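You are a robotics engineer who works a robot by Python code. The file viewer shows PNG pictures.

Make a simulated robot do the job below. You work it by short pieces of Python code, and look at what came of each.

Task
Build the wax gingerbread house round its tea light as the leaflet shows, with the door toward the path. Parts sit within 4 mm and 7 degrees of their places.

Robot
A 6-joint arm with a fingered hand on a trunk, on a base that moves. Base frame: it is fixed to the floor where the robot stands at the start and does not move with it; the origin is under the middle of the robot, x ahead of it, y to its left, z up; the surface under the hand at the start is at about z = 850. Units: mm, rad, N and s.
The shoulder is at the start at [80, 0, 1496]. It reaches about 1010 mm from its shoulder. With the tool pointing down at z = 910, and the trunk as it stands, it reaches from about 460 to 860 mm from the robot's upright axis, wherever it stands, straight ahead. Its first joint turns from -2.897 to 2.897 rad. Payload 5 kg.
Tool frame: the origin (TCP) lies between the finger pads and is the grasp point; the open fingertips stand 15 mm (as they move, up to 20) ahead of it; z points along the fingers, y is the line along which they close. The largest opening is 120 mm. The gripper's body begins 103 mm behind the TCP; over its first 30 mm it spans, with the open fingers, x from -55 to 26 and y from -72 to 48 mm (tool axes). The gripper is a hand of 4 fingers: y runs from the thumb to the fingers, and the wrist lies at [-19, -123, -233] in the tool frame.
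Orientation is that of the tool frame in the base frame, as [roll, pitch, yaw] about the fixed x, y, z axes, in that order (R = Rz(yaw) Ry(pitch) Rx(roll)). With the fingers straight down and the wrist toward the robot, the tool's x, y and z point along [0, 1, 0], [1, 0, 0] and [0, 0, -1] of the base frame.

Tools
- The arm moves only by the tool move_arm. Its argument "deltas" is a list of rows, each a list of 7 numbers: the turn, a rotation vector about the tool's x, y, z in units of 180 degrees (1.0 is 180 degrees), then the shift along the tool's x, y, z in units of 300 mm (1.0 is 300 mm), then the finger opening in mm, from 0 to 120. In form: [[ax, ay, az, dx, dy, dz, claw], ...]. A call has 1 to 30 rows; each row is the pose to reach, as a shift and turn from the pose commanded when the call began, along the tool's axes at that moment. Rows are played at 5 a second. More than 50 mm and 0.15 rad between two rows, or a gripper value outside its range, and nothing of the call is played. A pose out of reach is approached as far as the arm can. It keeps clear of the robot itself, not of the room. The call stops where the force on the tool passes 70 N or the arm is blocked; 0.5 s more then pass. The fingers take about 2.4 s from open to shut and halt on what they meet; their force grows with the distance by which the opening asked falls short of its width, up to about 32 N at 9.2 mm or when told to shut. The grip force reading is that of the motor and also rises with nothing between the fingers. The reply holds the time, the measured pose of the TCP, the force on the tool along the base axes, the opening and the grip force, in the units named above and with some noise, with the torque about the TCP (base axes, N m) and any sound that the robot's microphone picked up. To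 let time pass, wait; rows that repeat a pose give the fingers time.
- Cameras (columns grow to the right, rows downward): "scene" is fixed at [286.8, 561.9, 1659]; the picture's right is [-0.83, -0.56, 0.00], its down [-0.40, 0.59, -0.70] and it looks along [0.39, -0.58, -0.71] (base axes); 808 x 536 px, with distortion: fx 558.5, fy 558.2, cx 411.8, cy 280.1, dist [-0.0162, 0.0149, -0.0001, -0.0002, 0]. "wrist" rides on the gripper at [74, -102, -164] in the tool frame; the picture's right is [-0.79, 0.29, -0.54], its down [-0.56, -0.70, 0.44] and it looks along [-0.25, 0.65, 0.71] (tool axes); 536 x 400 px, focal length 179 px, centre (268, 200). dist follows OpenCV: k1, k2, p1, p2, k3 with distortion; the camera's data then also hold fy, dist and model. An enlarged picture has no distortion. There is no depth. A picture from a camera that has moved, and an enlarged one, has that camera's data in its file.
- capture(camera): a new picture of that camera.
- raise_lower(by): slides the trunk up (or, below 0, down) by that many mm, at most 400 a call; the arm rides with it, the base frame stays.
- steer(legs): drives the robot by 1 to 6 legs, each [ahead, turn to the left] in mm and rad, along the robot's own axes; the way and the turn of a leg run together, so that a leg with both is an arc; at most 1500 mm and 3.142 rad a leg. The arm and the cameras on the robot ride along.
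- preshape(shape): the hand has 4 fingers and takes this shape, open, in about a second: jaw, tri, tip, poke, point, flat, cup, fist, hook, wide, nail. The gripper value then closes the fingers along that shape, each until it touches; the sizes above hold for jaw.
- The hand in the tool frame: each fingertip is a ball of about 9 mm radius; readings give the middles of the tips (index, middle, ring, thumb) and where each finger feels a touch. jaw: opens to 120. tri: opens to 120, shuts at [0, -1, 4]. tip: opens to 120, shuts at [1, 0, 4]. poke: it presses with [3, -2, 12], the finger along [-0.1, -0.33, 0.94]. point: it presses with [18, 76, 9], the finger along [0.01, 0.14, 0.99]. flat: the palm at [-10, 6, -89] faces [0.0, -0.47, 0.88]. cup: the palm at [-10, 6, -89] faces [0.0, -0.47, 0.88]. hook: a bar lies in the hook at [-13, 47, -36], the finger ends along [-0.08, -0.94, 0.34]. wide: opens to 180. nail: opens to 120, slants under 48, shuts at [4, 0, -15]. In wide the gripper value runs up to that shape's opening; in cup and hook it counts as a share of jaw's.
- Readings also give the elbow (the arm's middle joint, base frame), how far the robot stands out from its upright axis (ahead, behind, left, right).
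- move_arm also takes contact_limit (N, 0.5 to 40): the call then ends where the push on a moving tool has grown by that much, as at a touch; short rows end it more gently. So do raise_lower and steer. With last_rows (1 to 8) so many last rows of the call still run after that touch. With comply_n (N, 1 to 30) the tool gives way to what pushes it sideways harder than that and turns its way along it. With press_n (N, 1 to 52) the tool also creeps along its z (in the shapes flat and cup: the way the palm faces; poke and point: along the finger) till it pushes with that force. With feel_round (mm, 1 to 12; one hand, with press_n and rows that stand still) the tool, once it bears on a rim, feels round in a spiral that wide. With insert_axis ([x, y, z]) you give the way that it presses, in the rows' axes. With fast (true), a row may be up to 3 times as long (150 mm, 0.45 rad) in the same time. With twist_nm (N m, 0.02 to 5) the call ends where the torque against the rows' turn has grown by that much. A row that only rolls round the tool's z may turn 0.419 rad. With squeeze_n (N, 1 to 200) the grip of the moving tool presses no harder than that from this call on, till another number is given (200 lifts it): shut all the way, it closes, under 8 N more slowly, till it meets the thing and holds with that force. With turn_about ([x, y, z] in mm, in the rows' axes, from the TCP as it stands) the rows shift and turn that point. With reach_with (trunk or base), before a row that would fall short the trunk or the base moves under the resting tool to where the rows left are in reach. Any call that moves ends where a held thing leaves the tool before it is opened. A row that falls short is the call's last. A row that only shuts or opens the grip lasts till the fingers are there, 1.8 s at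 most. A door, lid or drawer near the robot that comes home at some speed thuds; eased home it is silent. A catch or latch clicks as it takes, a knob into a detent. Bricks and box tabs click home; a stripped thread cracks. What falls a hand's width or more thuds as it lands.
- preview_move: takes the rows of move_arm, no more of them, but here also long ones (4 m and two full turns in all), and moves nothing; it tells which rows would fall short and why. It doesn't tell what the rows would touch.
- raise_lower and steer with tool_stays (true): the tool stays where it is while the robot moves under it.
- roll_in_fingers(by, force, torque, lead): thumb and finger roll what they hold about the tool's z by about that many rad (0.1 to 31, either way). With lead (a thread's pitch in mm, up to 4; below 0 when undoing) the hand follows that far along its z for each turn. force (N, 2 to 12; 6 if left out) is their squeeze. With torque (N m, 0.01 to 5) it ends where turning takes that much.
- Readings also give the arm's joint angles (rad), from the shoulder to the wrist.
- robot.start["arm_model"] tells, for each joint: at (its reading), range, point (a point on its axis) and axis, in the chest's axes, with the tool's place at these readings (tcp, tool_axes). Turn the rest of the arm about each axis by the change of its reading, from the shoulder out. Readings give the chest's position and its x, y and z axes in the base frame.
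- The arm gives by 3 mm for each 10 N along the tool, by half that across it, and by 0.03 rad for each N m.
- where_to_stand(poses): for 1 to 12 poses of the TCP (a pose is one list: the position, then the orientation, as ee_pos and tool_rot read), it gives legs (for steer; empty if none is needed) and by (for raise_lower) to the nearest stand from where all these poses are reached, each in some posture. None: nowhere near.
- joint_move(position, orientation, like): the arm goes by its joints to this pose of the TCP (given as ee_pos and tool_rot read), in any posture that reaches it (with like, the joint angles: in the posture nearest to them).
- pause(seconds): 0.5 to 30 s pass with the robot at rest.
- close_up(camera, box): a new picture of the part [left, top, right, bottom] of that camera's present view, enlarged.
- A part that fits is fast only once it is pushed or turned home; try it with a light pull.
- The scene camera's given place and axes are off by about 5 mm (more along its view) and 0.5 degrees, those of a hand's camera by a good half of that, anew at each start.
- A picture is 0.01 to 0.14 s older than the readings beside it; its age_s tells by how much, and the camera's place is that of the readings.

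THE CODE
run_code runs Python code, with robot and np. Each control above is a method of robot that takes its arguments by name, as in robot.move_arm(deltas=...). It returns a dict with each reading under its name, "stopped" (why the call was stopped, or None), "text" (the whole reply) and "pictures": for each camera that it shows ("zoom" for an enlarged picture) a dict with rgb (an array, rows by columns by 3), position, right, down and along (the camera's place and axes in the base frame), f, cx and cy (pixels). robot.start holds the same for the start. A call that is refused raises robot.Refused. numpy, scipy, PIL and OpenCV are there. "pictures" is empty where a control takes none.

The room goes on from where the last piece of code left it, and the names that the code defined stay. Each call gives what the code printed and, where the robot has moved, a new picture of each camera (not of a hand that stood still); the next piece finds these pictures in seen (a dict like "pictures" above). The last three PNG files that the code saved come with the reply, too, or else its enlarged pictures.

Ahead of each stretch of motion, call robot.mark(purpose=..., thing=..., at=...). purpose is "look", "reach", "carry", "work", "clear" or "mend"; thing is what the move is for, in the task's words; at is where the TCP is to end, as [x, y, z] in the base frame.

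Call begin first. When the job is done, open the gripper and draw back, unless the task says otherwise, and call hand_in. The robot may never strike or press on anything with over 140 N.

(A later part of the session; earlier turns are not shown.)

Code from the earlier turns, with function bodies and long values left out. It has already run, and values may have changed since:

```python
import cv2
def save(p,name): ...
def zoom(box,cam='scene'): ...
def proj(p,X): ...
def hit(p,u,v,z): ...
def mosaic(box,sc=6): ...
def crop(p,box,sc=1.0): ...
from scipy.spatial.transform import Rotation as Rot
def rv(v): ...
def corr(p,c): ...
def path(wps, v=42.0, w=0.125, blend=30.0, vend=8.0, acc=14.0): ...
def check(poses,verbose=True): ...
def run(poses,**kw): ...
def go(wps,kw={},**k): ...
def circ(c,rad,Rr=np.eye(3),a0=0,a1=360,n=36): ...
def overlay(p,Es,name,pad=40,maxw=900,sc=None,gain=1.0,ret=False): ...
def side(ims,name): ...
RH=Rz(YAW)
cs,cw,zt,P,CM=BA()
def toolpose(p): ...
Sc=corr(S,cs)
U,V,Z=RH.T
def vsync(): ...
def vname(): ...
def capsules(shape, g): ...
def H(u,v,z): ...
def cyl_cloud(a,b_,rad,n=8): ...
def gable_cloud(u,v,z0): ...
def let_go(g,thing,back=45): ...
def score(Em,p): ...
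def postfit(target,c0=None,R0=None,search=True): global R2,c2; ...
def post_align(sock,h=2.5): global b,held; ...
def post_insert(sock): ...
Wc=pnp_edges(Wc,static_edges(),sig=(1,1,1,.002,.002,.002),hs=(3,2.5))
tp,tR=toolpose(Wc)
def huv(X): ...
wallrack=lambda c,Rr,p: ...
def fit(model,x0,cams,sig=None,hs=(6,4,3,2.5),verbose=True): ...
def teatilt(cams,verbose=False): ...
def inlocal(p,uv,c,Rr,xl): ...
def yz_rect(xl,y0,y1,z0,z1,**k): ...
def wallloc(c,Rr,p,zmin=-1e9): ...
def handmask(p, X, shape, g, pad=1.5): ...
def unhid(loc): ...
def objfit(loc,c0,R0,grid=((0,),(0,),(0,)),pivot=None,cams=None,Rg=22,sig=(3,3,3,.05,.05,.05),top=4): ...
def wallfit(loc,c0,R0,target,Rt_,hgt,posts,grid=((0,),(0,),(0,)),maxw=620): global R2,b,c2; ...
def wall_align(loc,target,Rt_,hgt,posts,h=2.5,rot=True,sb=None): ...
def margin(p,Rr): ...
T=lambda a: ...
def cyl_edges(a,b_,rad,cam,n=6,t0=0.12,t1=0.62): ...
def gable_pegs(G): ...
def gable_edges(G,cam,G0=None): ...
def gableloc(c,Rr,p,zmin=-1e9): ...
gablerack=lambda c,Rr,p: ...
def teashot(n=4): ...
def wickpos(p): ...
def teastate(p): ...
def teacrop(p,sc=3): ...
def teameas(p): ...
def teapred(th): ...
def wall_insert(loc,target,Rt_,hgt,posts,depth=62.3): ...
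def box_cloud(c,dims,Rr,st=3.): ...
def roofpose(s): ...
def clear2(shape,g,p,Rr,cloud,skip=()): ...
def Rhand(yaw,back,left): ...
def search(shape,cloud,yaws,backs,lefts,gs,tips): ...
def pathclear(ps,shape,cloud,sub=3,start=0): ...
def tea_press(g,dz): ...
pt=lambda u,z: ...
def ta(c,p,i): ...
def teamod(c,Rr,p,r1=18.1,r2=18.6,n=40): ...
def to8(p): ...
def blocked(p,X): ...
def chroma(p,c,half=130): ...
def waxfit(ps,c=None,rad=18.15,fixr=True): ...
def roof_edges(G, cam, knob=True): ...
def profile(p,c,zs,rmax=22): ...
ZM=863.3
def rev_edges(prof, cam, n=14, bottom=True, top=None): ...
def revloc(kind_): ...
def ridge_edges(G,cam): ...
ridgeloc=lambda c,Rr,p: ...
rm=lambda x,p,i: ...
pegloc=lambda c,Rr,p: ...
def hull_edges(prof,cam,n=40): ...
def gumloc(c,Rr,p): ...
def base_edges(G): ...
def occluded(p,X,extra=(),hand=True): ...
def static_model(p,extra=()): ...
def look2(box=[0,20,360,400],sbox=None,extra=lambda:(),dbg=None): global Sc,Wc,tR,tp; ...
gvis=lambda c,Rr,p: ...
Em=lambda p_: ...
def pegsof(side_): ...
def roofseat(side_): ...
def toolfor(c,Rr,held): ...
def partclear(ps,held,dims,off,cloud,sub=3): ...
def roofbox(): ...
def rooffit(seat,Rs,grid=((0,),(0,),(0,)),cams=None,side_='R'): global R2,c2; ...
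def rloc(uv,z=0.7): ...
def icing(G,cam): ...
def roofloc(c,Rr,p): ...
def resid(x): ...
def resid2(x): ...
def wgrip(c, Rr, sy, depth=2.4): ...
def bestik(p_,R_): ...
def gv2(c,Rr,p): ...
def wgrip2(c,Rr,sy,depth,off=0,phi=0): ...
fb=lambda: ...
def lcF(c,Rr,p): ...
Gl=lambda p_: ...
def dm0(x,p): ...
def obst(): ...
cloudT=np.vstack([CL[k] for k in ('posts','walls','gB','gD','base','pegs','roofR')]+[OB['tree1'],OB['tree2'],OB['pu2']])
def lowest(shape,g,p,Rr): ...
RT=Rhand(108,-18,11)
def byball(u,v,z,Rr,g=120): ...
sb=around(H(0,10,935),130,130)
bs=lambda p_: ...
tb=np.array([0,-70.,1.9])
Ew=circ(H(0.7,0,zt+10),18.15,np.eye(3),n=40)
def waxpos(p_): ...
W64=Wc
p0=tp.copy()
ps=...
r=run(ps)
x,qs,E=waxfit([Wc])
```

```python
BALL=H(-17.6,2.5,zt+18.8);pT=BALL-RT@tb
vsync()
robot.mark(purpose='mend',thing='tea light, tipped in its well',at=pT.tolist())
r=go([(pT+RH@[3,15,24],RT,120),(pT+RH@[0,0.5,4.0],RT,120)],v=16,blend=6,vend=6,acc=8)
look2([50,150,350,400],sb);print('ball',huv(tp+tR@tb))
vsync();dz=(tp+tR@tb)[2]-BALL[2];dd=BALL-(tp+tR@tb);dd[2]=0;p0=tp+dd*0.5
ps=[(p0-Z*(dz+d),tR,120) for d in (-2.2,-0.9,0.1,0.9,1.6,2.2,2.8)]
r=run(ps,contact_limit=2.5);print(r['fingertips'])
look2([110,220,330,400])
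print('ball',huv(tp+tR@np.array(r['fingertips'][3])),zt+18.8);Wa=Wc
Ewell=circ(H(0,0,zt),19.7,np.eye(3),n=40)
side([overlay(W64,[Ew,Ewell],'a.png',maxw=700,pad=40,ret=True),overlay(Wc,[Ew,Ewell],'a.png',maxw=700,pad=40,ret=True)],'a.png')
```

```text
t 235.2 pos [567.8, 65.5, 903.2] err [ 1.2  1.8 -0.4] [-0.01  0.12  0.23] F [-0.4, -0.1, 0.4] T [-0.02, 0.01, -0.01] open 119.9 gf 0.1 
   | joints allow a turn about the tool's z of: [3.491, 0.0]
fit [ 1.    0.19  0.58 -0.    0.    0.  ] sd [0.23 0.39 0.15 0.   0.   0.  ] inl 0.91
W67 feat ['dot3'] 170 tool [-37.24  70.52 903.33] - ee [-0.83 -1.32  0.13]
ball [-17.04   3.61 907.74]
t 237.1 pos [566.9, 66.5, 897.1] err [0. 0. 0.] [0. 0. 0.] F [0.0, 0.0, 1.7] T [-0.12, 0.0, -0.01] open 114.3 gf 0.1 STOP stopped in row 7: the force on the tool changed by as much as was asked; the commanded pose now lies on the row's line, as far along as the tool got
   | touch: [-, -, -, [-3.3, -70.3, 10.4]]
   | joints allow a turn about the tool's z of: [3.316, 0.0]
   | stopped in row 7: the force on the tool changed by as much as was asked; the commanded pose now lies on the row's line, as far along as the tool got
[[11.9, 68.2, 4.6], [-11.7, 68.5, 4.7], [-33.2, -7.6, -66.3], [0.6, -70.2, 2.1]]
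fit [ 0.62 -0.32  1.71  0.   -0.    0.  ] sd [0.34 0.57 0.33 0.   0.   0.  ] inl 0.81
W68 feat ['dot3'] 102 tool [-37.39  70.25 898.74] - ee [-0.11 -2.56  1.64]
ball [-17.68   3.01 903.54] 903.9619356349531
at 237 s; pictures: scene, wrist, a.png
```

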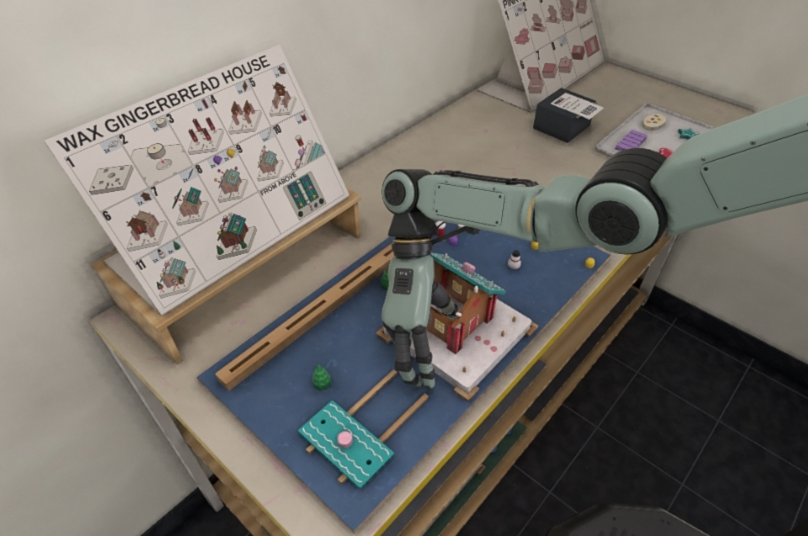

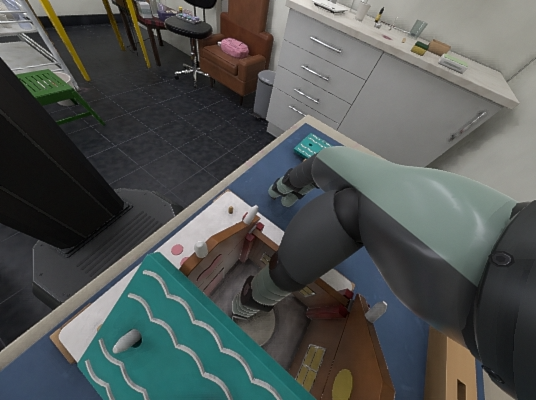

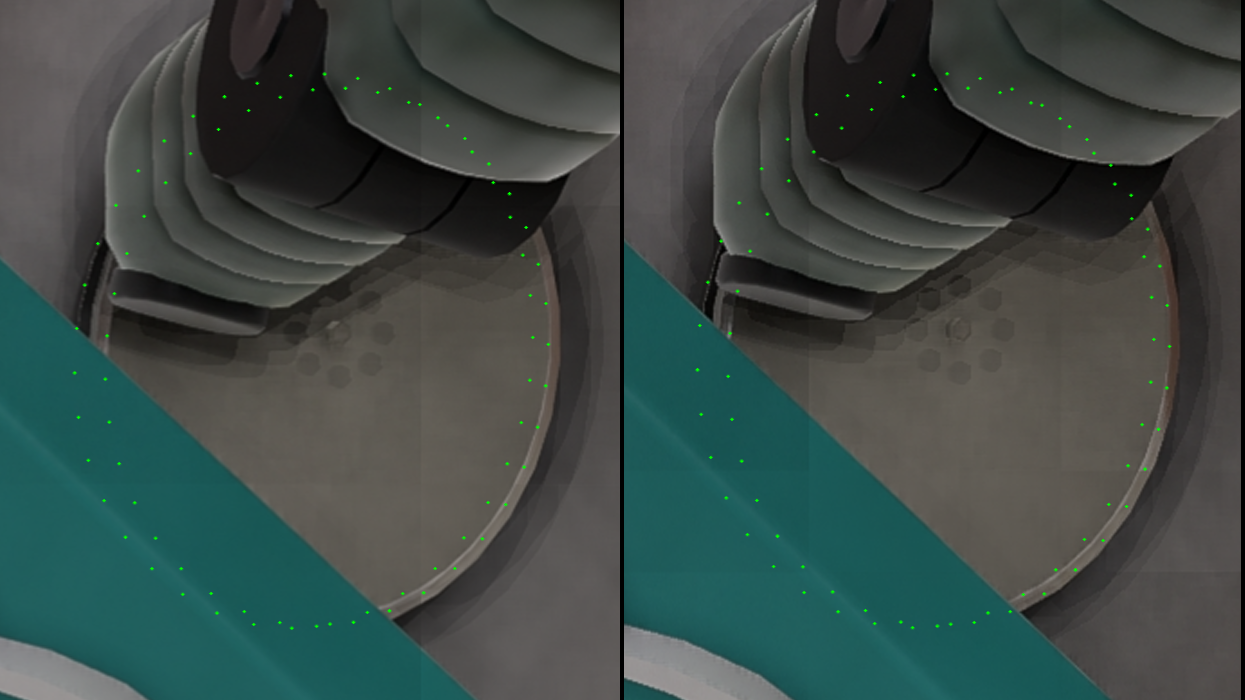

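```python
vsync();p0=tp.copy();dv=0.92*U+0.39*V
r=run([(p0+dv*a,tR,120) for a in (1,2,3,4,4.5)]);print(r['fingertips'],RH.T@np.array(r['force']))
look2([110,220,330,400])
print('ball',huv(tp+tR@np.array(r['fingertips'][3])))
def rect(p_,z,half=26,sc=14):
    g=np.arange(-half,half,1/sc);uu,vv=np.meshgrid(g,-g);X=H(0,0,z)+uu[...,None]*U+vv[...,None]*V
    q=proj(p_,X.reshape(-1,3)).reshape(len(g),len(g),2).astype(np.float32)
    im=cv2.remap(p_['rgb'],q[...,0],q[...,1],cv2.INTER_CUBIC);im=np.clip(im*2.0,0,255).astype(np.uint8)
    for a in np.radians(np.arange(0,360,10)): cv2.circle(im,(int(round((half+0.7+18.15*np.cos(a))*sc)),int(round((half-18.15*np.sin(a))*sc))),1,(0,255,0),-1)
    cv2.drawMarker(im,(int(round((half+0.7)*sc)),half*sc),(0,255,0),cv2.MARKER_CROSS,7,1);return im
side([rect(Wa,zt+10),rect(Wc,zt+10)],'a.png')
```

```text
t 238.3 pos [572.3, 65.4, 899.2] err [1.2 0.2 0.5] [-0.01  0.09  0.  ] F [-0.2, -0.6, 1.6] T [-0.22, -0.04, -0.03] open 111.7 gf 0.0 
   | touch: [-, -, -, [-6.9, -74.9, 10.0]]
   | joints allow a turn about the tool's z of: [3.316, 0.0]
[[11.9, 68.2, 4.6], [-11.7, 68.5, 4.7], [-33.2, -7.6, -66.3], [1.2, -68.9, 2.4]] [-0.12 -0.62  1.6 ]
fit [-0.68  0.25 -1.12  0.   -0.    0.  ] sd [0.34 0.55 0.32 0.   0.   0.  ] inl 0.85
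W69 feat ['dot3'] 98 tool [-32.84  70.41 900.87] - ee [-0.97 -1.89  1.67]
ball [-14.17   4.21 905.71]
at 241 s; pictures: scene, wrist, a.png
```

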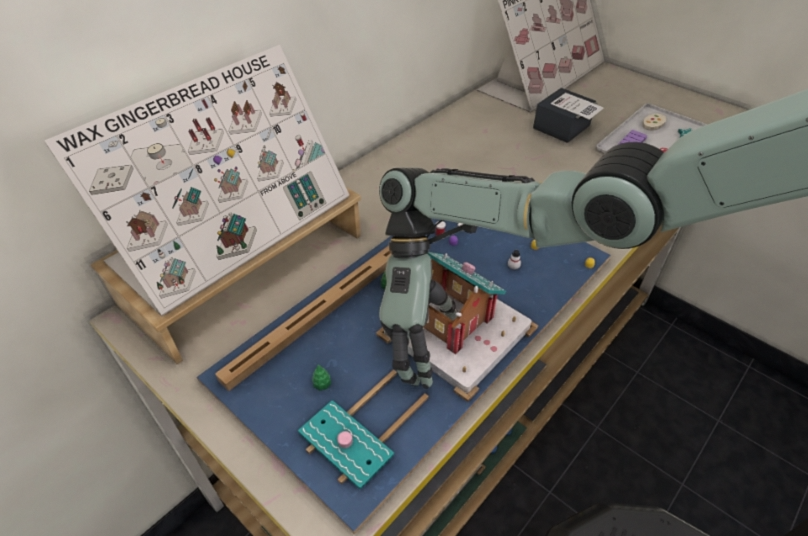

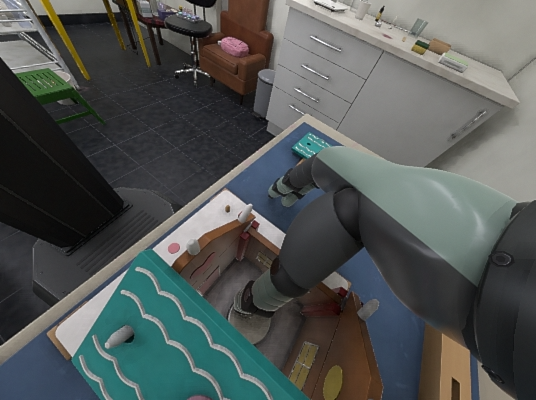

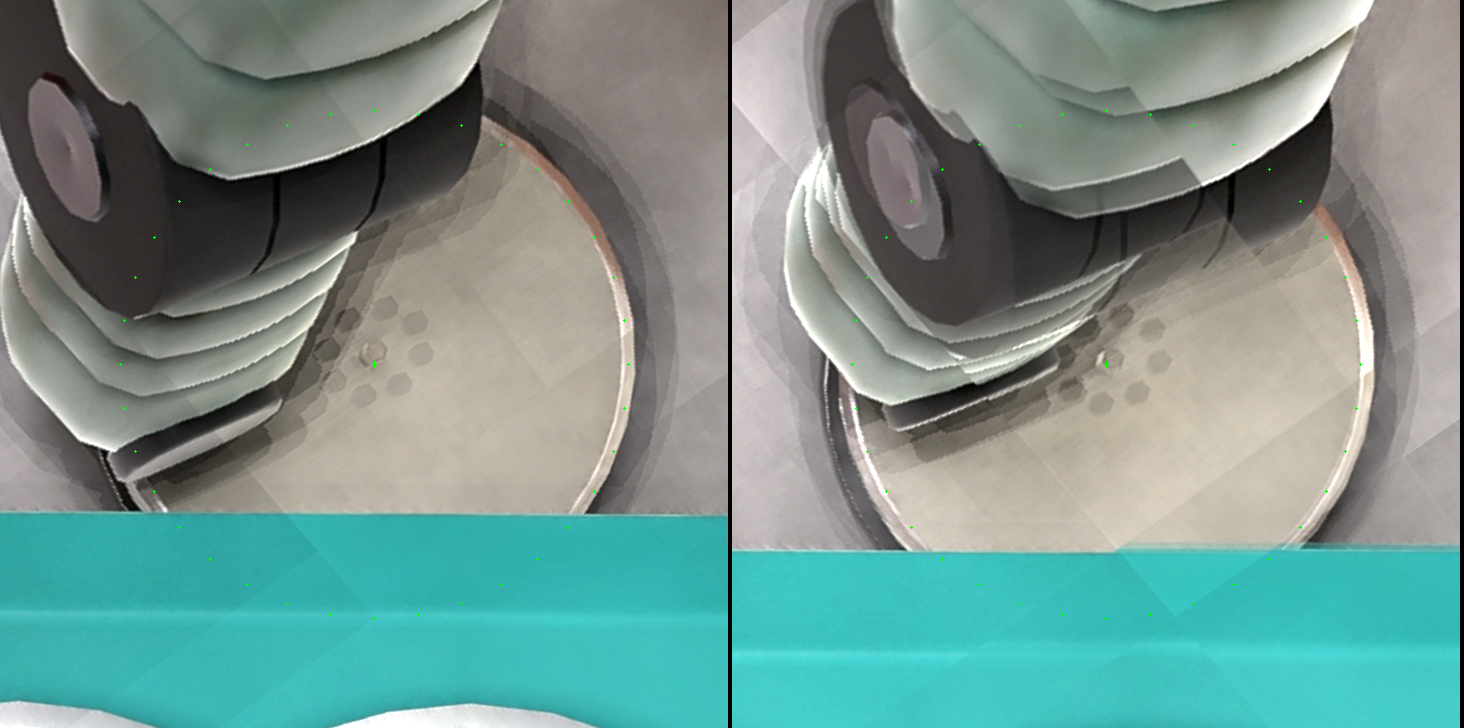

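```python
def wz(X,half=26):
    u=proj(Wc,X)[0];u=np.array([(u[0]-Wc['cx'])/6+268,(u[1]-Wc['cy'])/6+200]);bw,bh=536/6,400/6
    l=float(np.clip(u[0]-bw/2,0,536-bw));t=float(np.clip(u[1]-bh/2,0,400-bh));z=dict(zoom([l,t,l+bw,t+bh],'wrist'))
    for k in ('position','right','down','along'): z[k]=Wc[k]
    return z
z1=wz(H(0,0,zt+10))
print(huv(Wc['position']))
def strip(p_,z=zt+10,sc=28):
    gu=np.arange(-24,-12,1/sc);gv=np.arange(6,-14,-1/sc);uu,vv=np.meshgrid(gu,gv);X=H(0,0,z)+uu[...,None]*U+vv[...,None]*V
    q=proj(p_,X.reshape(-1,3)).reshape(len(gv),len(gu),2).astype(np.float32)
    im=np.clip(cv2.remap(p_['rgb'].astype(np.uint8),q[...,0],q[...,1],cv2.INTER_CUBIC)*2.2,0,255).astype(np.uint8)
    cam=p_['position']
    for E_,col in ((circ(H(0,0,zt),19.7,np.eye(3),n=120),(0,255,0)),(circ(H(0.7,0,zt+10.3),19,np.eye(3),n=120),(255,0,0))):
        Y=cam+(E_[:,:3]-cam)*((z-cam[2])/(E_[:,2]-cam[2]))[:,None];Y=(Y-H(0,0,z))@RH
        for a,b_ in Y[:,:2]: cv2.circle(im,(int(round((a+24)*sc)),int(round((6-b_)*sc))),1,col,-1)
    return im
side([strip(CM[k]) for k in ('W64','W65','W69')]+[strip(z1)],'a.png');save(rect(z1,zt+10),'b.png')
```

```text
[ -18.37  -13.35 1087.16]
at 243 s; pictures: a.png, b.png
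```

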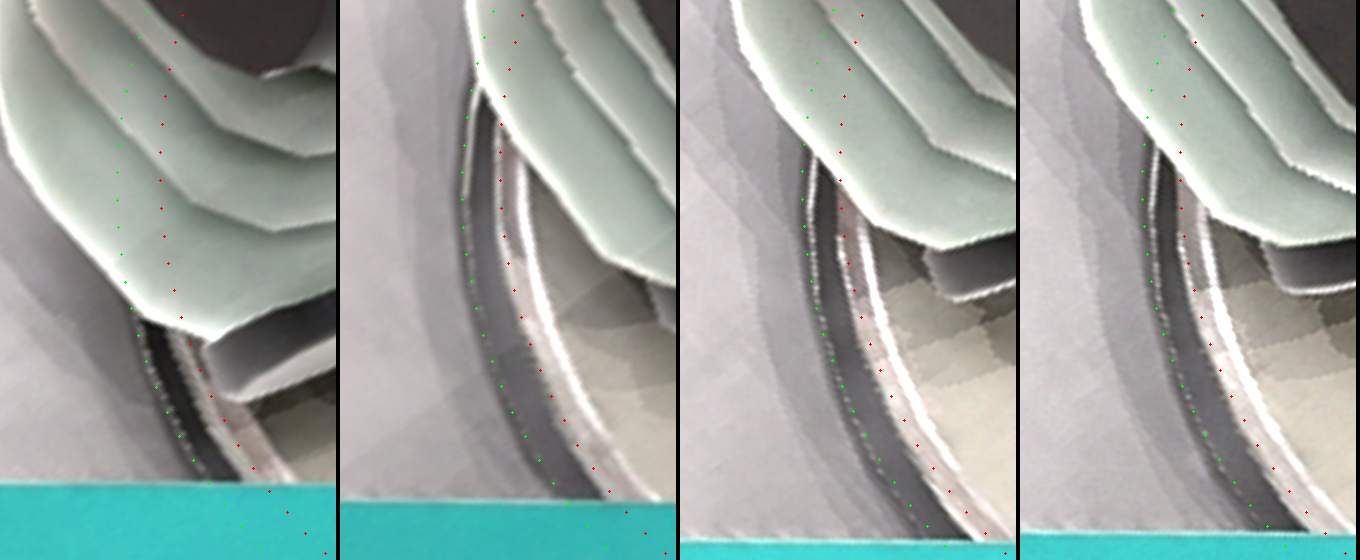

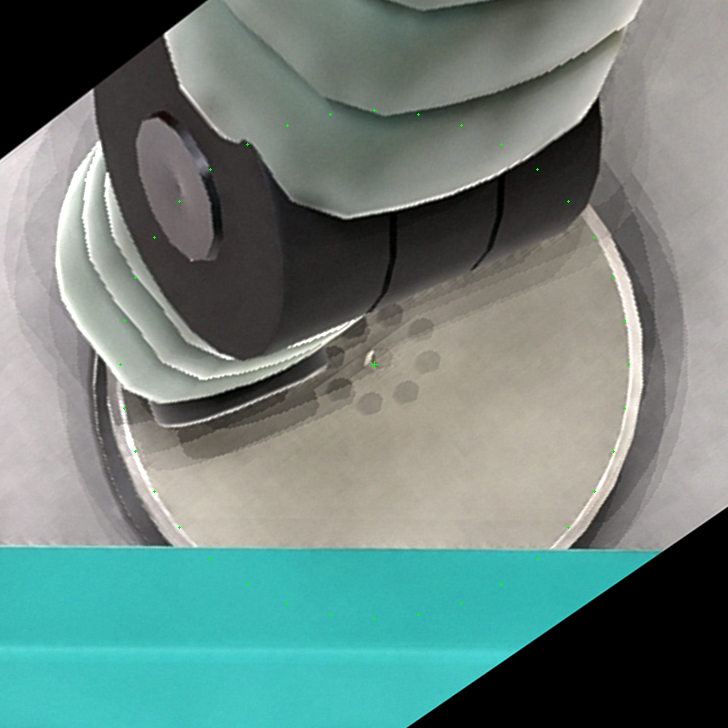

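```python
p_=CM['W67'];tp67,tR67=toolpose(p_)
def capdots(p_,tp_,tR_,caps):
    out=[]
    for a,b_,rad in caps:
        for X in (tp_+tR_@a,tp_+tR_@b_):
            out.append(circ(X,rad,np.linalg.qr(np.c_[p_['position']-X,np.eye(3)[:,:2]])[0][:,[1,2,0]],n=20))
    return out
caps=capsules('tri',120)[8:11]
full=dict(seen['wrist']);
im1=overlay(Sc,capdots(Sc,tp67,tR67,caps),'a.png',maxw=800,pad=30,ret=True);im2=overlay(p_,capdots(p_,tp67,tR67,caps),'a.png',maxw=800,pad=30,ret=True)
side([im1,im2],'a.png')
```

```text
at 243 s; pictures: a.png
```

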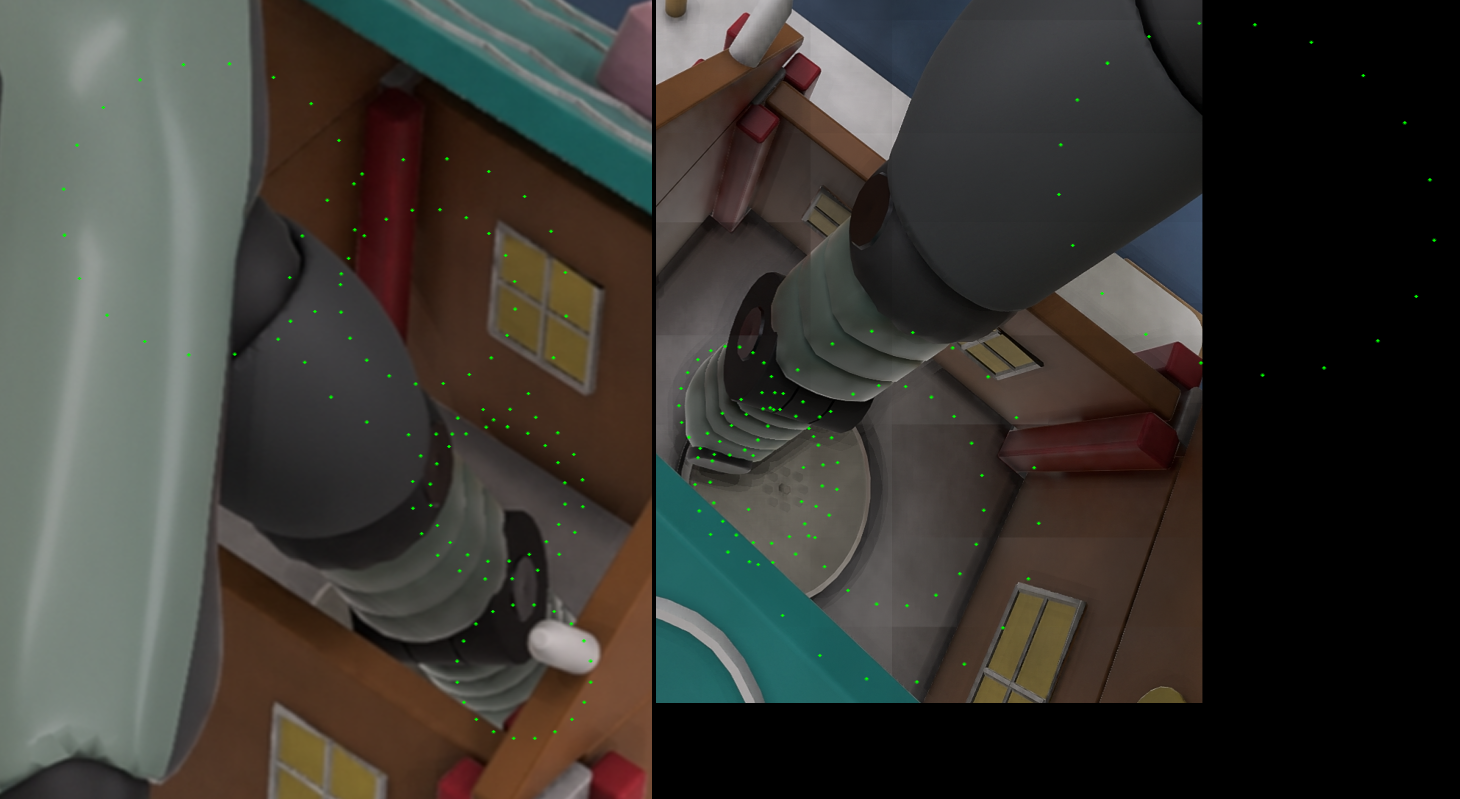

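```python
def cropof(p,Es,pad,maxw):
    u=proj(p,np.vstack(Es)[:,:3]);l,t=np.floor(u.min(0)-pad);r_,b=np.ceil(u.max(0)+pad);sc=min(4,maxw/max(r_-l,b-t));return crop(p,[l,t,r_,b],sc)
q1=cropof(Sc,capdots(Sc,tp67,tR67,caps),30,800);q2=cropof(p_,capdots(p_,tp67,tR67,caps),30,800)
def tri2(obs):
    A=np.zeros((3,3));b=np.zeros(3);ds=[]
    for p,(u,v) in obs:
        d=p['along']+(u-p['cx'])/p['f']*p['right']+(v-p['cy'])/p['f']*p['down'];d/=np.linalg.norm(d);M=np.eye(3)-np.outer(d,d);A+=M;b+=M@p['position'];ds.append((M,p['position']))
    X=np.linalg.solve(A,b);return X,[round(float(np.linalg.norm(M@(X-o))),1) for M,o in ds]
for nm,a,b_ in (('IP',(527,590),(93,335)),('MP',(437,475),(214,208))):
    X,e=tri2([(q1,a),(q2,b_)]);print(nm,tR67.T@(X-tp67),e)
```

```text
IP [ 11.17 -63.48 -22.  ] [0.1, 0.1]
MP [ 16.32 -50.08 -60.79] [0.1, 0.1]
at 243 s; pictures: none, as the robot has not moved
```

```python
_caps_old=capsules
def capsules(shape,g):
    C=_caps_old(shape,g);h=g/2+9;k=np.clip((g-20)/100,0,1);n={'tip':4,'tri':8,'jaw':12}[shape]
    tip=np.array([0,-h,3]);ip=np.array([0,-h-12+17.5*k,-21.5]);mp=np.array([0,(-h*0.8-27)*(1-k)+(-50)*k,-60.5]);cm=np.array([0,-50+15*k,-110])
    C[n:n+4]=[(tip,ip,9.5),(ip,mp,12),(mp,cm,19),(ip-[5,0,0],ip+[5,0,0],11)];return C
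Sfull=corr(mosaic([380,360,440,410]),cs)
print('batten ends',[huv(hit(Sfull,(x-380)*6,(y-360)*6,869.5)) for x,y in ((394,372),(425.5,396))])
RT2=Rhand(100,3,8.5);BALL=H(-17.8,-1.5,zt+18.8);pT2=BALL-RT2@tb
print(clear2('tri',120,pT2,RT2,cloudT,skip=(8,)),lowest('tri',120,pT2,RT2)-ZM,margin(pT2,RT2),huv(pT2+RT2@[0,69,5]))
vsync();b0=tp+tR@tb
ps=[(tp+Z*2+V*0.8,tR,120),(tp+Z*5+V*1.2,tR,120)]
for t in (0.2,0.45,0.7,0.9,1.0):
    Rr=tR@rv(Rot.from_matrix(tR.T@RT2).as_rotvec()*t);ps.append(((b0+Z*6)*(1-t)+(BALL+Z*5)*t-Rr@tb,Rr,120))
hc=pathclear(ps,'tri',cloudT);print(hc,[round(lowest('tri',120,a,b_)-ZM) for a,b_,g in ps]);w,q=check(ps)
if w<0.5 and min(hc)>4:
    robot.mark(purpose='mend',thing='tea light, tipped in its well',at=pT2.tolist())
    r=run(ps);print(r['fingertips'])
    look2([50,150,350,400],sb,dbg='dbg.png');print('ball',huv(tp+tR@tb));print('wick',teameas(teashot())[0])
```

```text
batten ends [array([  0.69, 143.49, 869.5 ]), array([-69.46, 143.58, 869.5 ])]
(2.3, 10) 6.825301147734194 e0 m0.36 j5 elb1.29 [-41.74 133.24 879.42]
[-1.7, 0.2, 2.8, 4.7, 5.6, 5.8, 3.0] [15, 18, 17, 15, 14, 13, 12]
rows 7 ikerr 0.00 maxdq 0.19 margin 0.23 [ 0.05  0.33  0.    1.31  0.49 -1.66 -1.64]
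at 245 s; pictures: 2022_zoom.png
```

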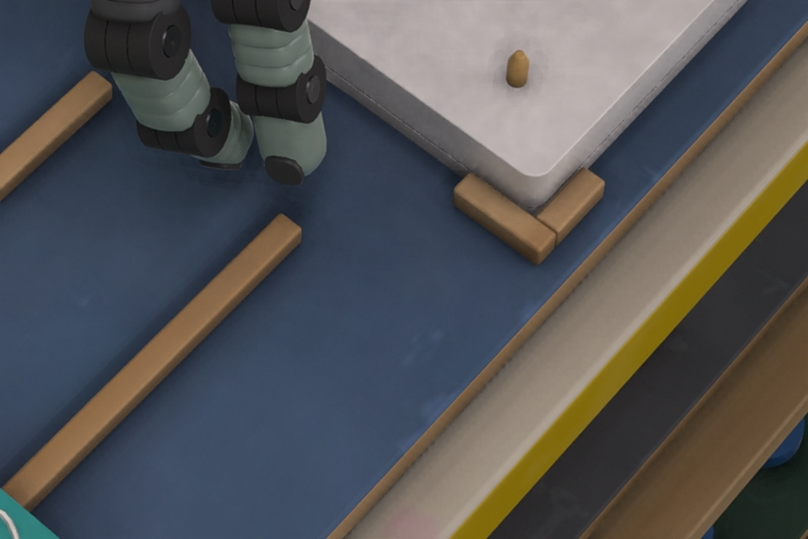

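```python
RT2=Rhand(100,3,7.5);BALL=H(-17.7,-2.5,zt+18.8);pT2=BALL-RT2@tb
vsync();b0=tp+tR@tb
ps=[(tp+Z*2.5,tR,120),(tp+Z*6,tR,120)]
for t in (0.15,0.4,0.65,0.88,1.0):
    Rr=tR@rv(Rot.from_matrix(tR.T@RT2).as_rotvec()*t);ps.append(((b0+Z*7)*(1-t)+(BALL+Z*5)*t-Rr@tb,Rr,120))
hc=pathclear(ps,'tri',cloudT);print(hc,[round(lowest('tri',120,a,b_)-ZM) for a,b_,g in ps],clear2('tri',120,pT2,RT2,cloudT,skip=(8,)));w,q=check(ps)
robot.mark(purpose='mend',thing='tea light, tipped in its well',at=pT2.tolist())
r=run(ps);print(r['fingertips'])
look2([50,150,350,400],sb,dbg='dbg.png');print('ball',huv(tp+tR@tb));save(Sc['rgb'],'s.png')
```

```text
[-1.5, 1.1, 3.9, 5.5, 6.5, 6.4, 3.0] [16, 19, 19, 17, 16, 15, 14] (2.6, 10)
rows 7 ikerr 0.00 maxdq 0.18 margin 0.23 [ 0.06  0.33  0.    1.31  0.51 -1.66 -1.65]
t 246.3 pos [572.6, 60.8, 897.7] err [-1.   2.  -3.5] [0.59 0.17 0.13] F [-0.4, 0.2, 0.1] T [0.02, -0.04, -0.02] open 117.5 gf 0.1 
   | joints allow a turn about the tool's z of: [4.189, -1.571]
[[11.9, 68.2, 4.6], [-11.7, 68.5, 4.7], [-33.2, -7.6, -66.3], [0.0, -69.3, 1.7]]
fit [ 0.82 -0.49 -0.1   0.    0.    0.  ] sd [0.22 0.18 0.1  0.   0.   0.  ] inl 0.80
W70 feat ['dot1', 'dot2', 'dot3'] 327 tool [-31.23  66.49 898.89] - ee [-0.18 -1.38  1.19]
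ball [-18.94  -2.08 906.08]
at 246 s; pictures: scene, wrist, dbg.png, s.png
```

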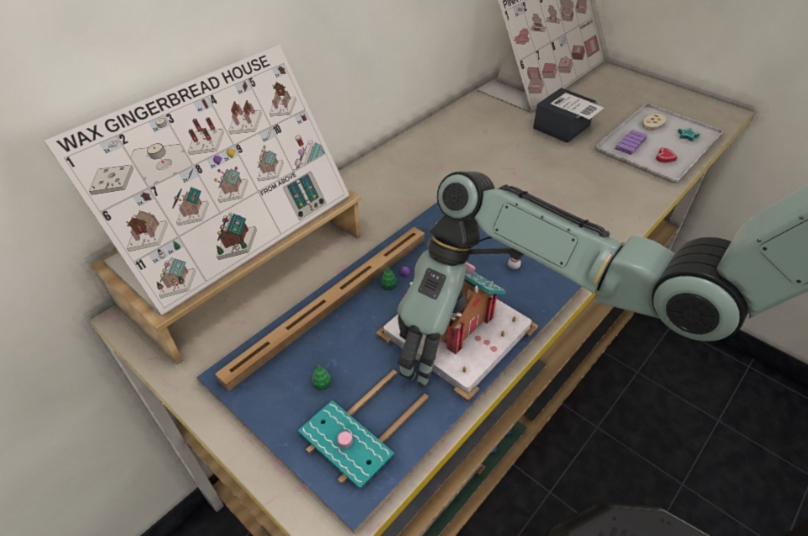

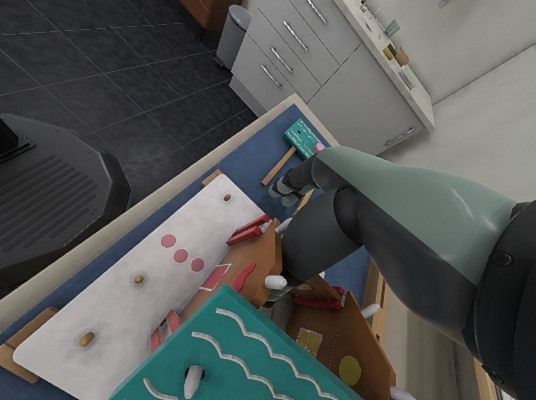

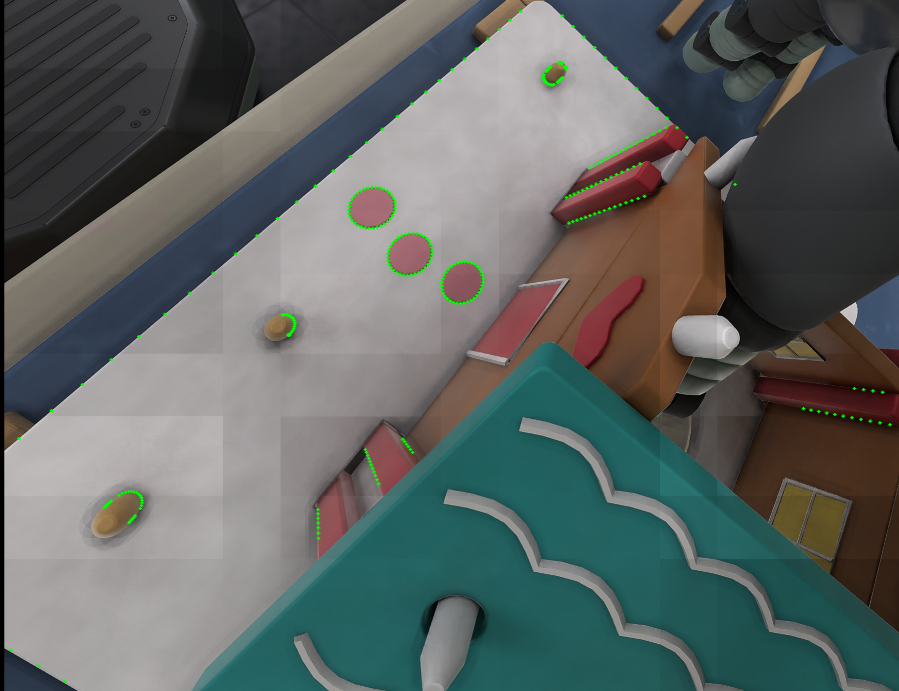

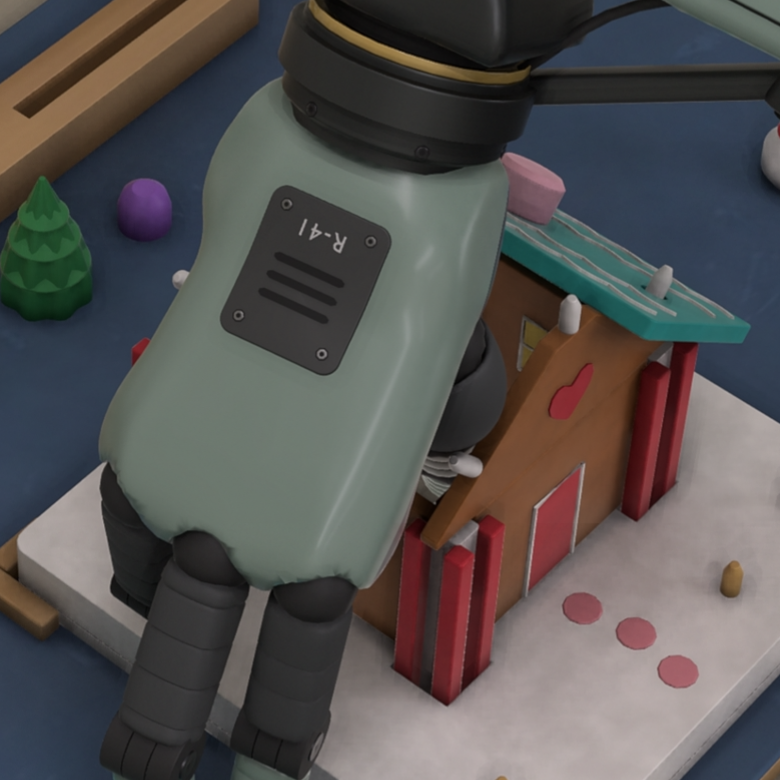

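```python
vsync();p0=tp+U*1.0
r=run([(p0-Z*d,tR,120) for d in (0.6,1.6,2.4,3.1,3.7,4.3,4.9)],contact_limit=2.5);print(r['fingertips'])
look2([50,150,350,400]);print('ball',huv(tp+tR@np.array(r['fingertips'][3])))
Wa=Wc
if r['stopped']:
    vsync();p0=tp.copy()
    r=run([(p0+U*a,tR,120) for a in (1,2,3,3.8,3.8)]);print(r['fingertips'],RH.T@np.array(r['force']))
    look2([50,150,350,400]);print('ball',huv(tp+tR@np.array(r['fingertips'][3])))
    side([rect(Wa,zt+10),rect(Wc,zt+10)],'a.png')
```

```text
t 248.1 pos [574.8, 62.0, 896.6] err [0. 0. 0.] [0. 0. 0.] F [0.2, -0.9, 1.5] T [-0.12, 0.02, 0.04] open 117.5 gf 0.1 STOP stopped in row 6: the force on the tool changed by as much as was asked; the commanded pose now lies on the row's line, as far along as the tool got
   | touch: [-, -, -, [-0.4, -68.4, 10.4]]
   | joints allow a turn about the tool's z of: [4.189, -1.571]
   | stopped in row 6: the force on the tool changed by as much as was asked; the commanded pose now lies on the row's line, as far along as the tool got
[[11.9, 68.2, 4.6], [-11.7, 68.5, 4.7], [-33.2, -7.6, -66.3], [0.0, -69.3, 1.7]]
fit [ 0.84 -0.6  -0.09  0.    0.   -0.  ] sd [0.2  0.18 0.1  0.   0.   0.  ] inl 0.78
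W71 feat ['dot1', 'dot2', 'dot3'] 325 tool [-29.77  67.54 896.11] - ee [-0.8  -1.73 -0.49]
ball [-17.43  -0.24 903.78]
t 249.5 pos [578.6, 61.1, 895.4] err [ 0.8  1.3 -0.7] [ 0.38  0.17 -0.05] F [1.1, 0.2, 0.6] T [-0.07, 0.02, 0.0] open 117.5 gf 0.2 
   | touch: [-, -, -, [0.7, -69.6, 11.2]]
   | joints allow a turn about the tool's z of: [4.189, -1.571]
[[11.9, 68.2, 4.6], [-11.7, 68.5, 4.7], [-33.2, -7.6, -66.3], [0.6, -70.4, 2.3]] [1.07 0.34 0.6 ]
fit [ 0.5  -0.39 -0.09  0.    0.   -0.  ] sd [0.24 0.21 0.1  0.   0.   0.  ] inl 0.81
W72 feat ['dot1', 'dot2', 'dot3'] 313 tool [-26.02  66.76 896.22] - ee [-0.98 -2.08  0.82]
ball [-14.1   -2.3  903.33]
at 250 s; pictures: scene, wrist, a.png
```

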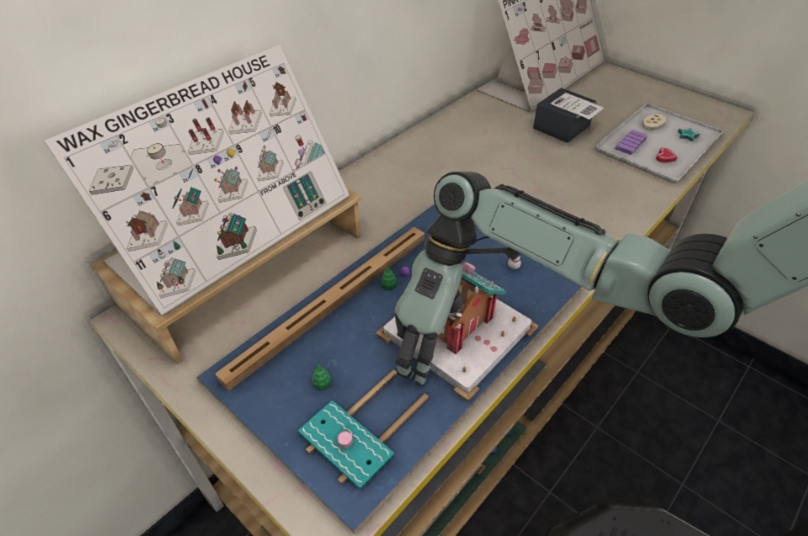

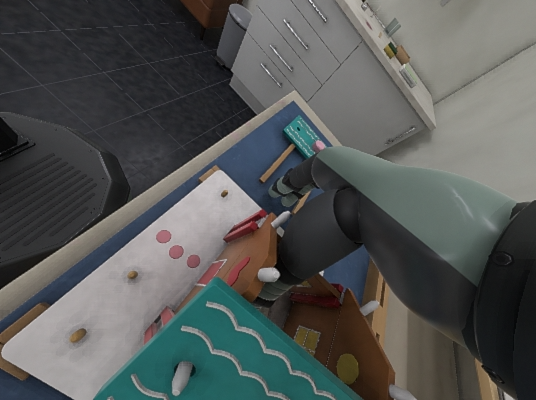

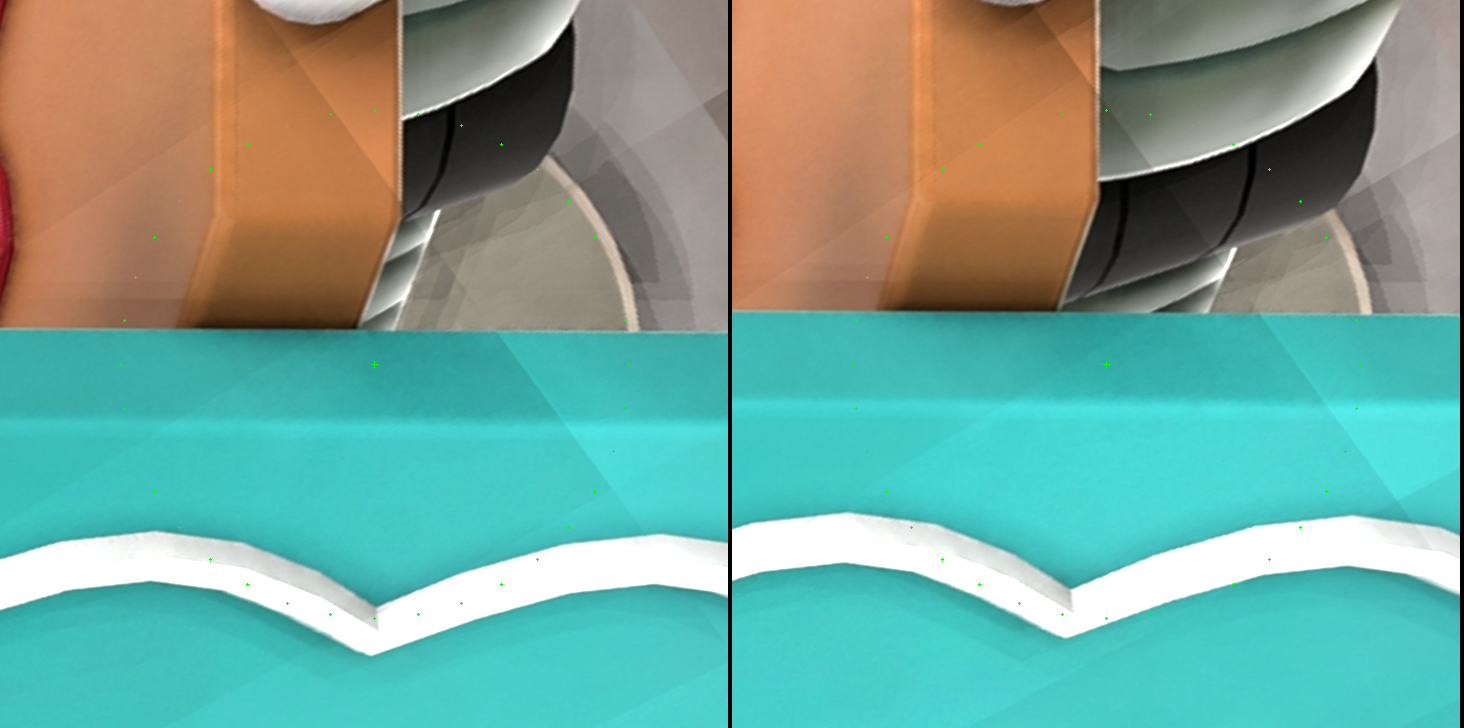

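```python
vsync();b0=tp+tR@tb
def Rmix(A,B,t): return A@rv(Rot.from_matrix(A.T@B).as_rotvec()*t)
ps=[(tp+Z*1.5,tR,120),(tp+Z*5,tR,120)]
for t,bb in ((0.1,(-13.5,0,917)),(0.3,(-13,4,930)),(0.55,(-12,11,944)),(0.78,(-11,20,955)),(0.94,(-10,27,962)),(1,(-10,30,964))):
    Rr=Rmix(tR,RT,t);ps.append((H(*bb)-Rr@tb,Rr,120))
hc=pathclear(ps,'tri',cloudT);print(hc);w,q=check(ps)
if w<0.5 and min(hc)>2:
    robot.mark(purpose='clear',thing='tea light',at=ps[-1][0].tolist())
    r=run(ps);T0=r['time_s']-1.6;print(r['fingertips'])
    print('wick',teameas(teashot()))
    look2([50,150,350,400],sb)
    x,qs,E=waxfit([Wc]);print('wax centre',x[:3],'tilt about u,v',np.degrees(x[3:5]))
    side([overlay(CM['W66'],[Ew],'a.png',maxw=520,pad=40,ret=True),overlay(Wc,[Ew],'a.png',maxw=520,pad=40,ret=True),overlay(Sc,[Ew],'a.png',maxw=520,pad=40,ret=True)],'a.png')
```

```text
[4.0, 5.6, 8.3, 12.2, 15.4, 12.7, 10.3, 9.9]
rows 8 ikerr 0.00 maxdq 0.11 margin 0.10 [-0.01  0.64  0.    0.89  0.53 -1.91 -1.52]
t 251.7 pos [577.8, 91.5, 959.7] err [0.2 2.  0.1] [0.26 0.1  0.01] F [0.2, 0.6, -0.3] T [-0.02, -0.02, 0.0] open 119.8 gf 0.1 
   | joints allow a turn about the tool's z of: [3.142, -0.175]
[[11.9, 68.2, 4.6], [-11.7, 68.5, 4.7], [-33.2, -7.6, -66.3], [-0.1, -70.0, 1.6]]
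wick [221.47 141.36 132.86 142.74 168.16 152.99]
fit [ 0.27  0.36  2.22 -0.   -0.    0.  ] sd [0.33 0.21 0.17 0.   0.   0.  ] inl 0.85
W73 feat ['dot2', 'dot3'] 252 tool [-29.87  97.   959.86] - ee [-0.13 -2.    0.16]
wax centre [0.26 0.04 0.  ] tilt about u,v [ 0.94 -0.94]
at 252 s; pictures: scene, wrist, a.png
```

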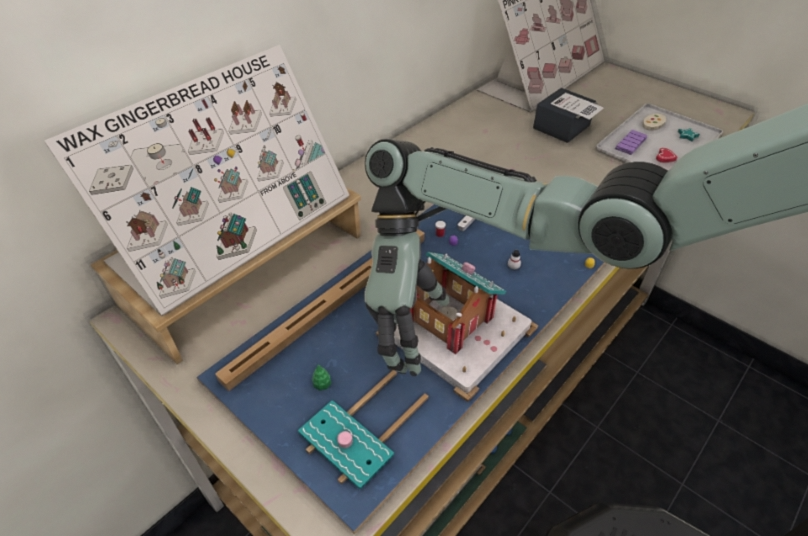

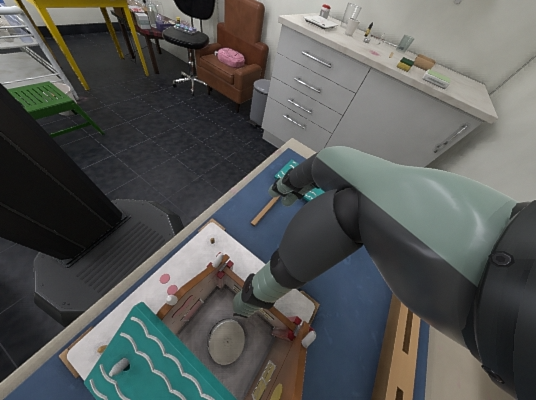

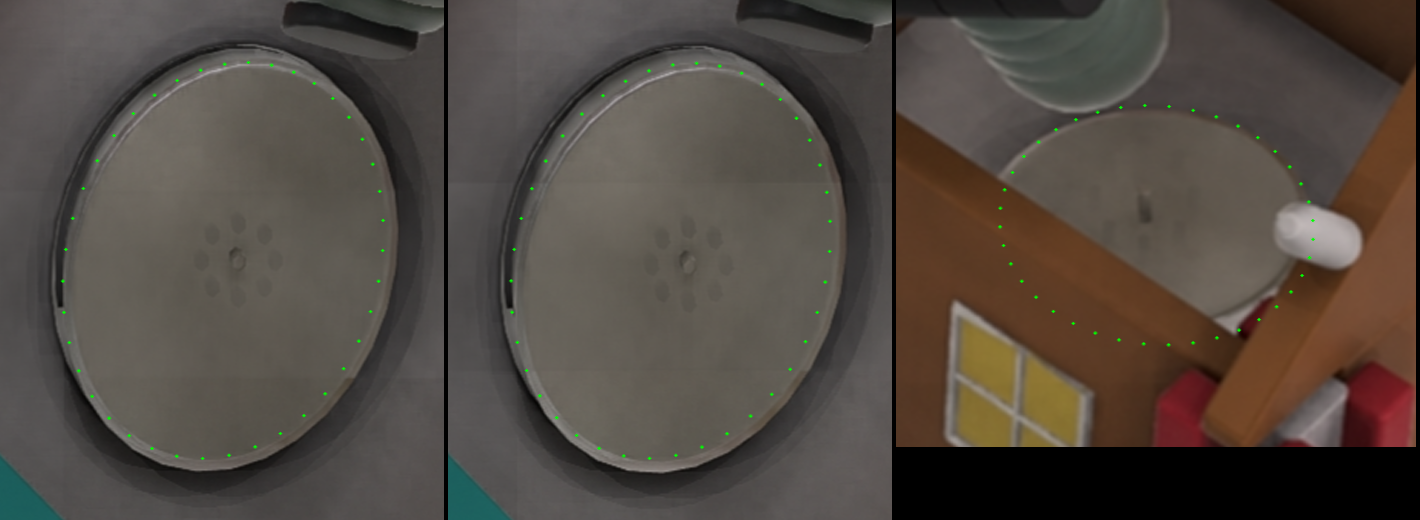

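```python
RT3=Rhand(80,-10,2);B3=H(-24.0,-3.5,zt+17.1)
print(clear2('tri',120,B3-RT3@tb,RT3,cloudT,skip=(8,)),lowest('tri',120,B3-RT3@tb,RT3)-ZM,margin(B3-RT3@tb,RT3))
vsync()
wps=[(H(-13,14,950)-Rmix(tR,RT3,0.6)@tb,Rmix(tR,RT3,0.6),120),(H(-18,0,925)-RT3@tb,RT3,120),(H(-20.5,-3.2,zt+23.5)-RT3@tb,RT3,120)]
ps=path(wps,v=22,w=0.11,blend=8,vend=6,acc=8);hc=pathclear(ps,'tri',cloudT);print(hc);w,q=check(ps)
if w<0.5 and min(hc)>3:
    robot.mark(purpose='mend',thing='tea light, tipped in its well',at=(B3-RT3@tb).tolist())
    r=run(ps);print(r['fingertips'])
    look2([50,150,350,400],sb,dbg='dbg.png');print('ball',huv(tp+tR@tb),zt);save(rect(Wc,zt+10,half=32,sc=12),'a.png')
```

```text
(-0.2, 12) 16.074097687885455 e0 m0.42 j5 elb1.14
[9.9, 10.5, 12.6, 15.8, 14.0, 8.4, 4.6, 1.2]
rows 8 ikerr 0.00 maxdq 0.07 margin 0.12 [ 0.12  0.42  0.    1.14  0.6  -1.6  -1.32]
at 252 s; pictures: none, as the robot has not moved
```

```python
res=[]
for yaw in (70,75,80,85,90):
  for back in (-18,-14,-10,-6,-2):
    for left in (-8,-5,-2,1,4):
      for vb in (-3.5,-6):
        Rr=Rhand(yaw,back,left);p_=H(-23.8,vb,zt+17.1)-Rr@tb
        c_=clear2('tri',120,p_,Rr,cloudT[cloudT[:,2]>900],skip=(8,))
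        nc=RH.T@(Rr@[-6.5,-11,4.0]);nr=np.hypot(-23.8+nc[0],vb+nc[1])
        res.append((*c_,yaw,back,left,vb,round(nr,1),round(nc[2],1)))
res.sort(key=lambda t:-t[0])
for x in res[:25]: print(x,margin(H(-23.8,x[5],zt+17.1)-Rhand(*x[2:5])@tb,Rhand(*x[2:5])))
```

```text
(7.4, 12, 90, -6, 1, -3.5, np.float64(23.0), np.float64(-4.5)) e0 m0.36 j5 elb1.17
(7.4, 10, 90, -6, 4, -3.5, np.float64(23.1), np.float64(-3.9)) e0 m0.37 j5 elb1.18
(7.1, 10, 90, -6, -5, -3.5, np.float64(22.6), np.float64(-5.6)) e0 m0.35 j5 elb1.15
(7.1, 12, 90, -6, -2, -3.5, np.float64(22.8), np.float64(-5.0)) e0 m0.35 j5 elb1.16
(7.0, 10, 90, -10, 4, -3.5, np.float64(23.4), np.float64(-4.3)) e0 m0.34 j5 elb1.09
(6.9, 10, 85, -2, -5, -3.5, np.float64(23.5), np.float64(-5.2)) e0 m0.42 j5 elb1.25
(6.8, 12, 85, -2, 4, -3.5, np.float64(23.9), np.float64(-3.4)) e0 m0.44 j5 elb1.28
(6.7, 12, 85, -2, -2, -3.5, np.float64(23.7), np.float64(-4.6)) e0 m0.43 j5 elb1.26
(6.6, 10, 90, -14, 4, -3.5, np.float64(23.7), np.float64(-4.7)) e0 m0.33 j5 elb0.98
(6.6, 10, 90, -2, -5, -3.5, np.float64(22.4), np.float64(-5.2)) e0 m0.37 j5 elb1.23
(6.6, 10, 90, -2, -2, -3.5, np.float64(22.6), np.float64(-4.6)) e0 m0.38 j5 elb1.24
(6.6, 10, 90, -2, -2, -6, np.float64(24.2), np.float64(-4.6)) e0 m0.38 j5 elb1.24
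(6.6, 10, 90, -2, 1, -3.5, np.float64(22.7), np.float64(-4.0)) e0 m0.39 j5 elb1.25
(6.6, 10, 90, -2, 1, -6, np.float64(24.4), np.float64(-4.0)) e0 m0.39 j5 elb1.25
(6.6, 10, 90, -2, 4, -3.5, np.float64(22.9), np.float64(-3.4)) e0 m0.40 j5 elb1.26
(6.6, 10, 90, -2, 4, -6, np.float64(24.5), np.float64(-3.4)) e0 m0.39 j5 elb1.26
(6.3, 12, 90, -10, 1, -3.5, np.float64(23.2), np.float64(-4.9)) e0 m0.34 j5 elb1.08
(6.3, 12, 90, -6, 4, -6, np.float64(24.8), np.float64(-3.9)) e0 m0.36 j5 elb1.18
(6.2, 12, 85, -2, 1, -3.5, np.float64(23.8), np.float64(-4.0)) e0 m0.43 j5 elb1.27
(6.0, 10, 90, -18, 4, -3.5, np.float64(24.0), np.float64(-5.0)) e0 m0.32 j5 elb0.86
(5.6, 12, 90, -14, 1, -3.5, np.float64(23.5), np.float64(-5.3)) e0 m0.32 j5 elb0.97
(5.6, 12, 90, -10, 4, -6, np.float64(25.1), np.float64(-4.3)) e0 m0.34 j5 elb1.09
(5.5, 12, 80, -2, -5, -3.5, np.float64(24.6), np.float64(-5.2)) e0 m0.47 j5 elb1.27
(5.5, 12, 85, -6, 4, -3.5, np.float64(24.2), np.float64(-3.7)) e0 m0.41 j5 elb1.20
(5.5, 12, 90, -10, -5, -3.5, np.float64(22.9), np.float64(-6.0)) e0 m0.32 j5 elb1.05
at 252 s; pictures: none, as the robot has not moved
```

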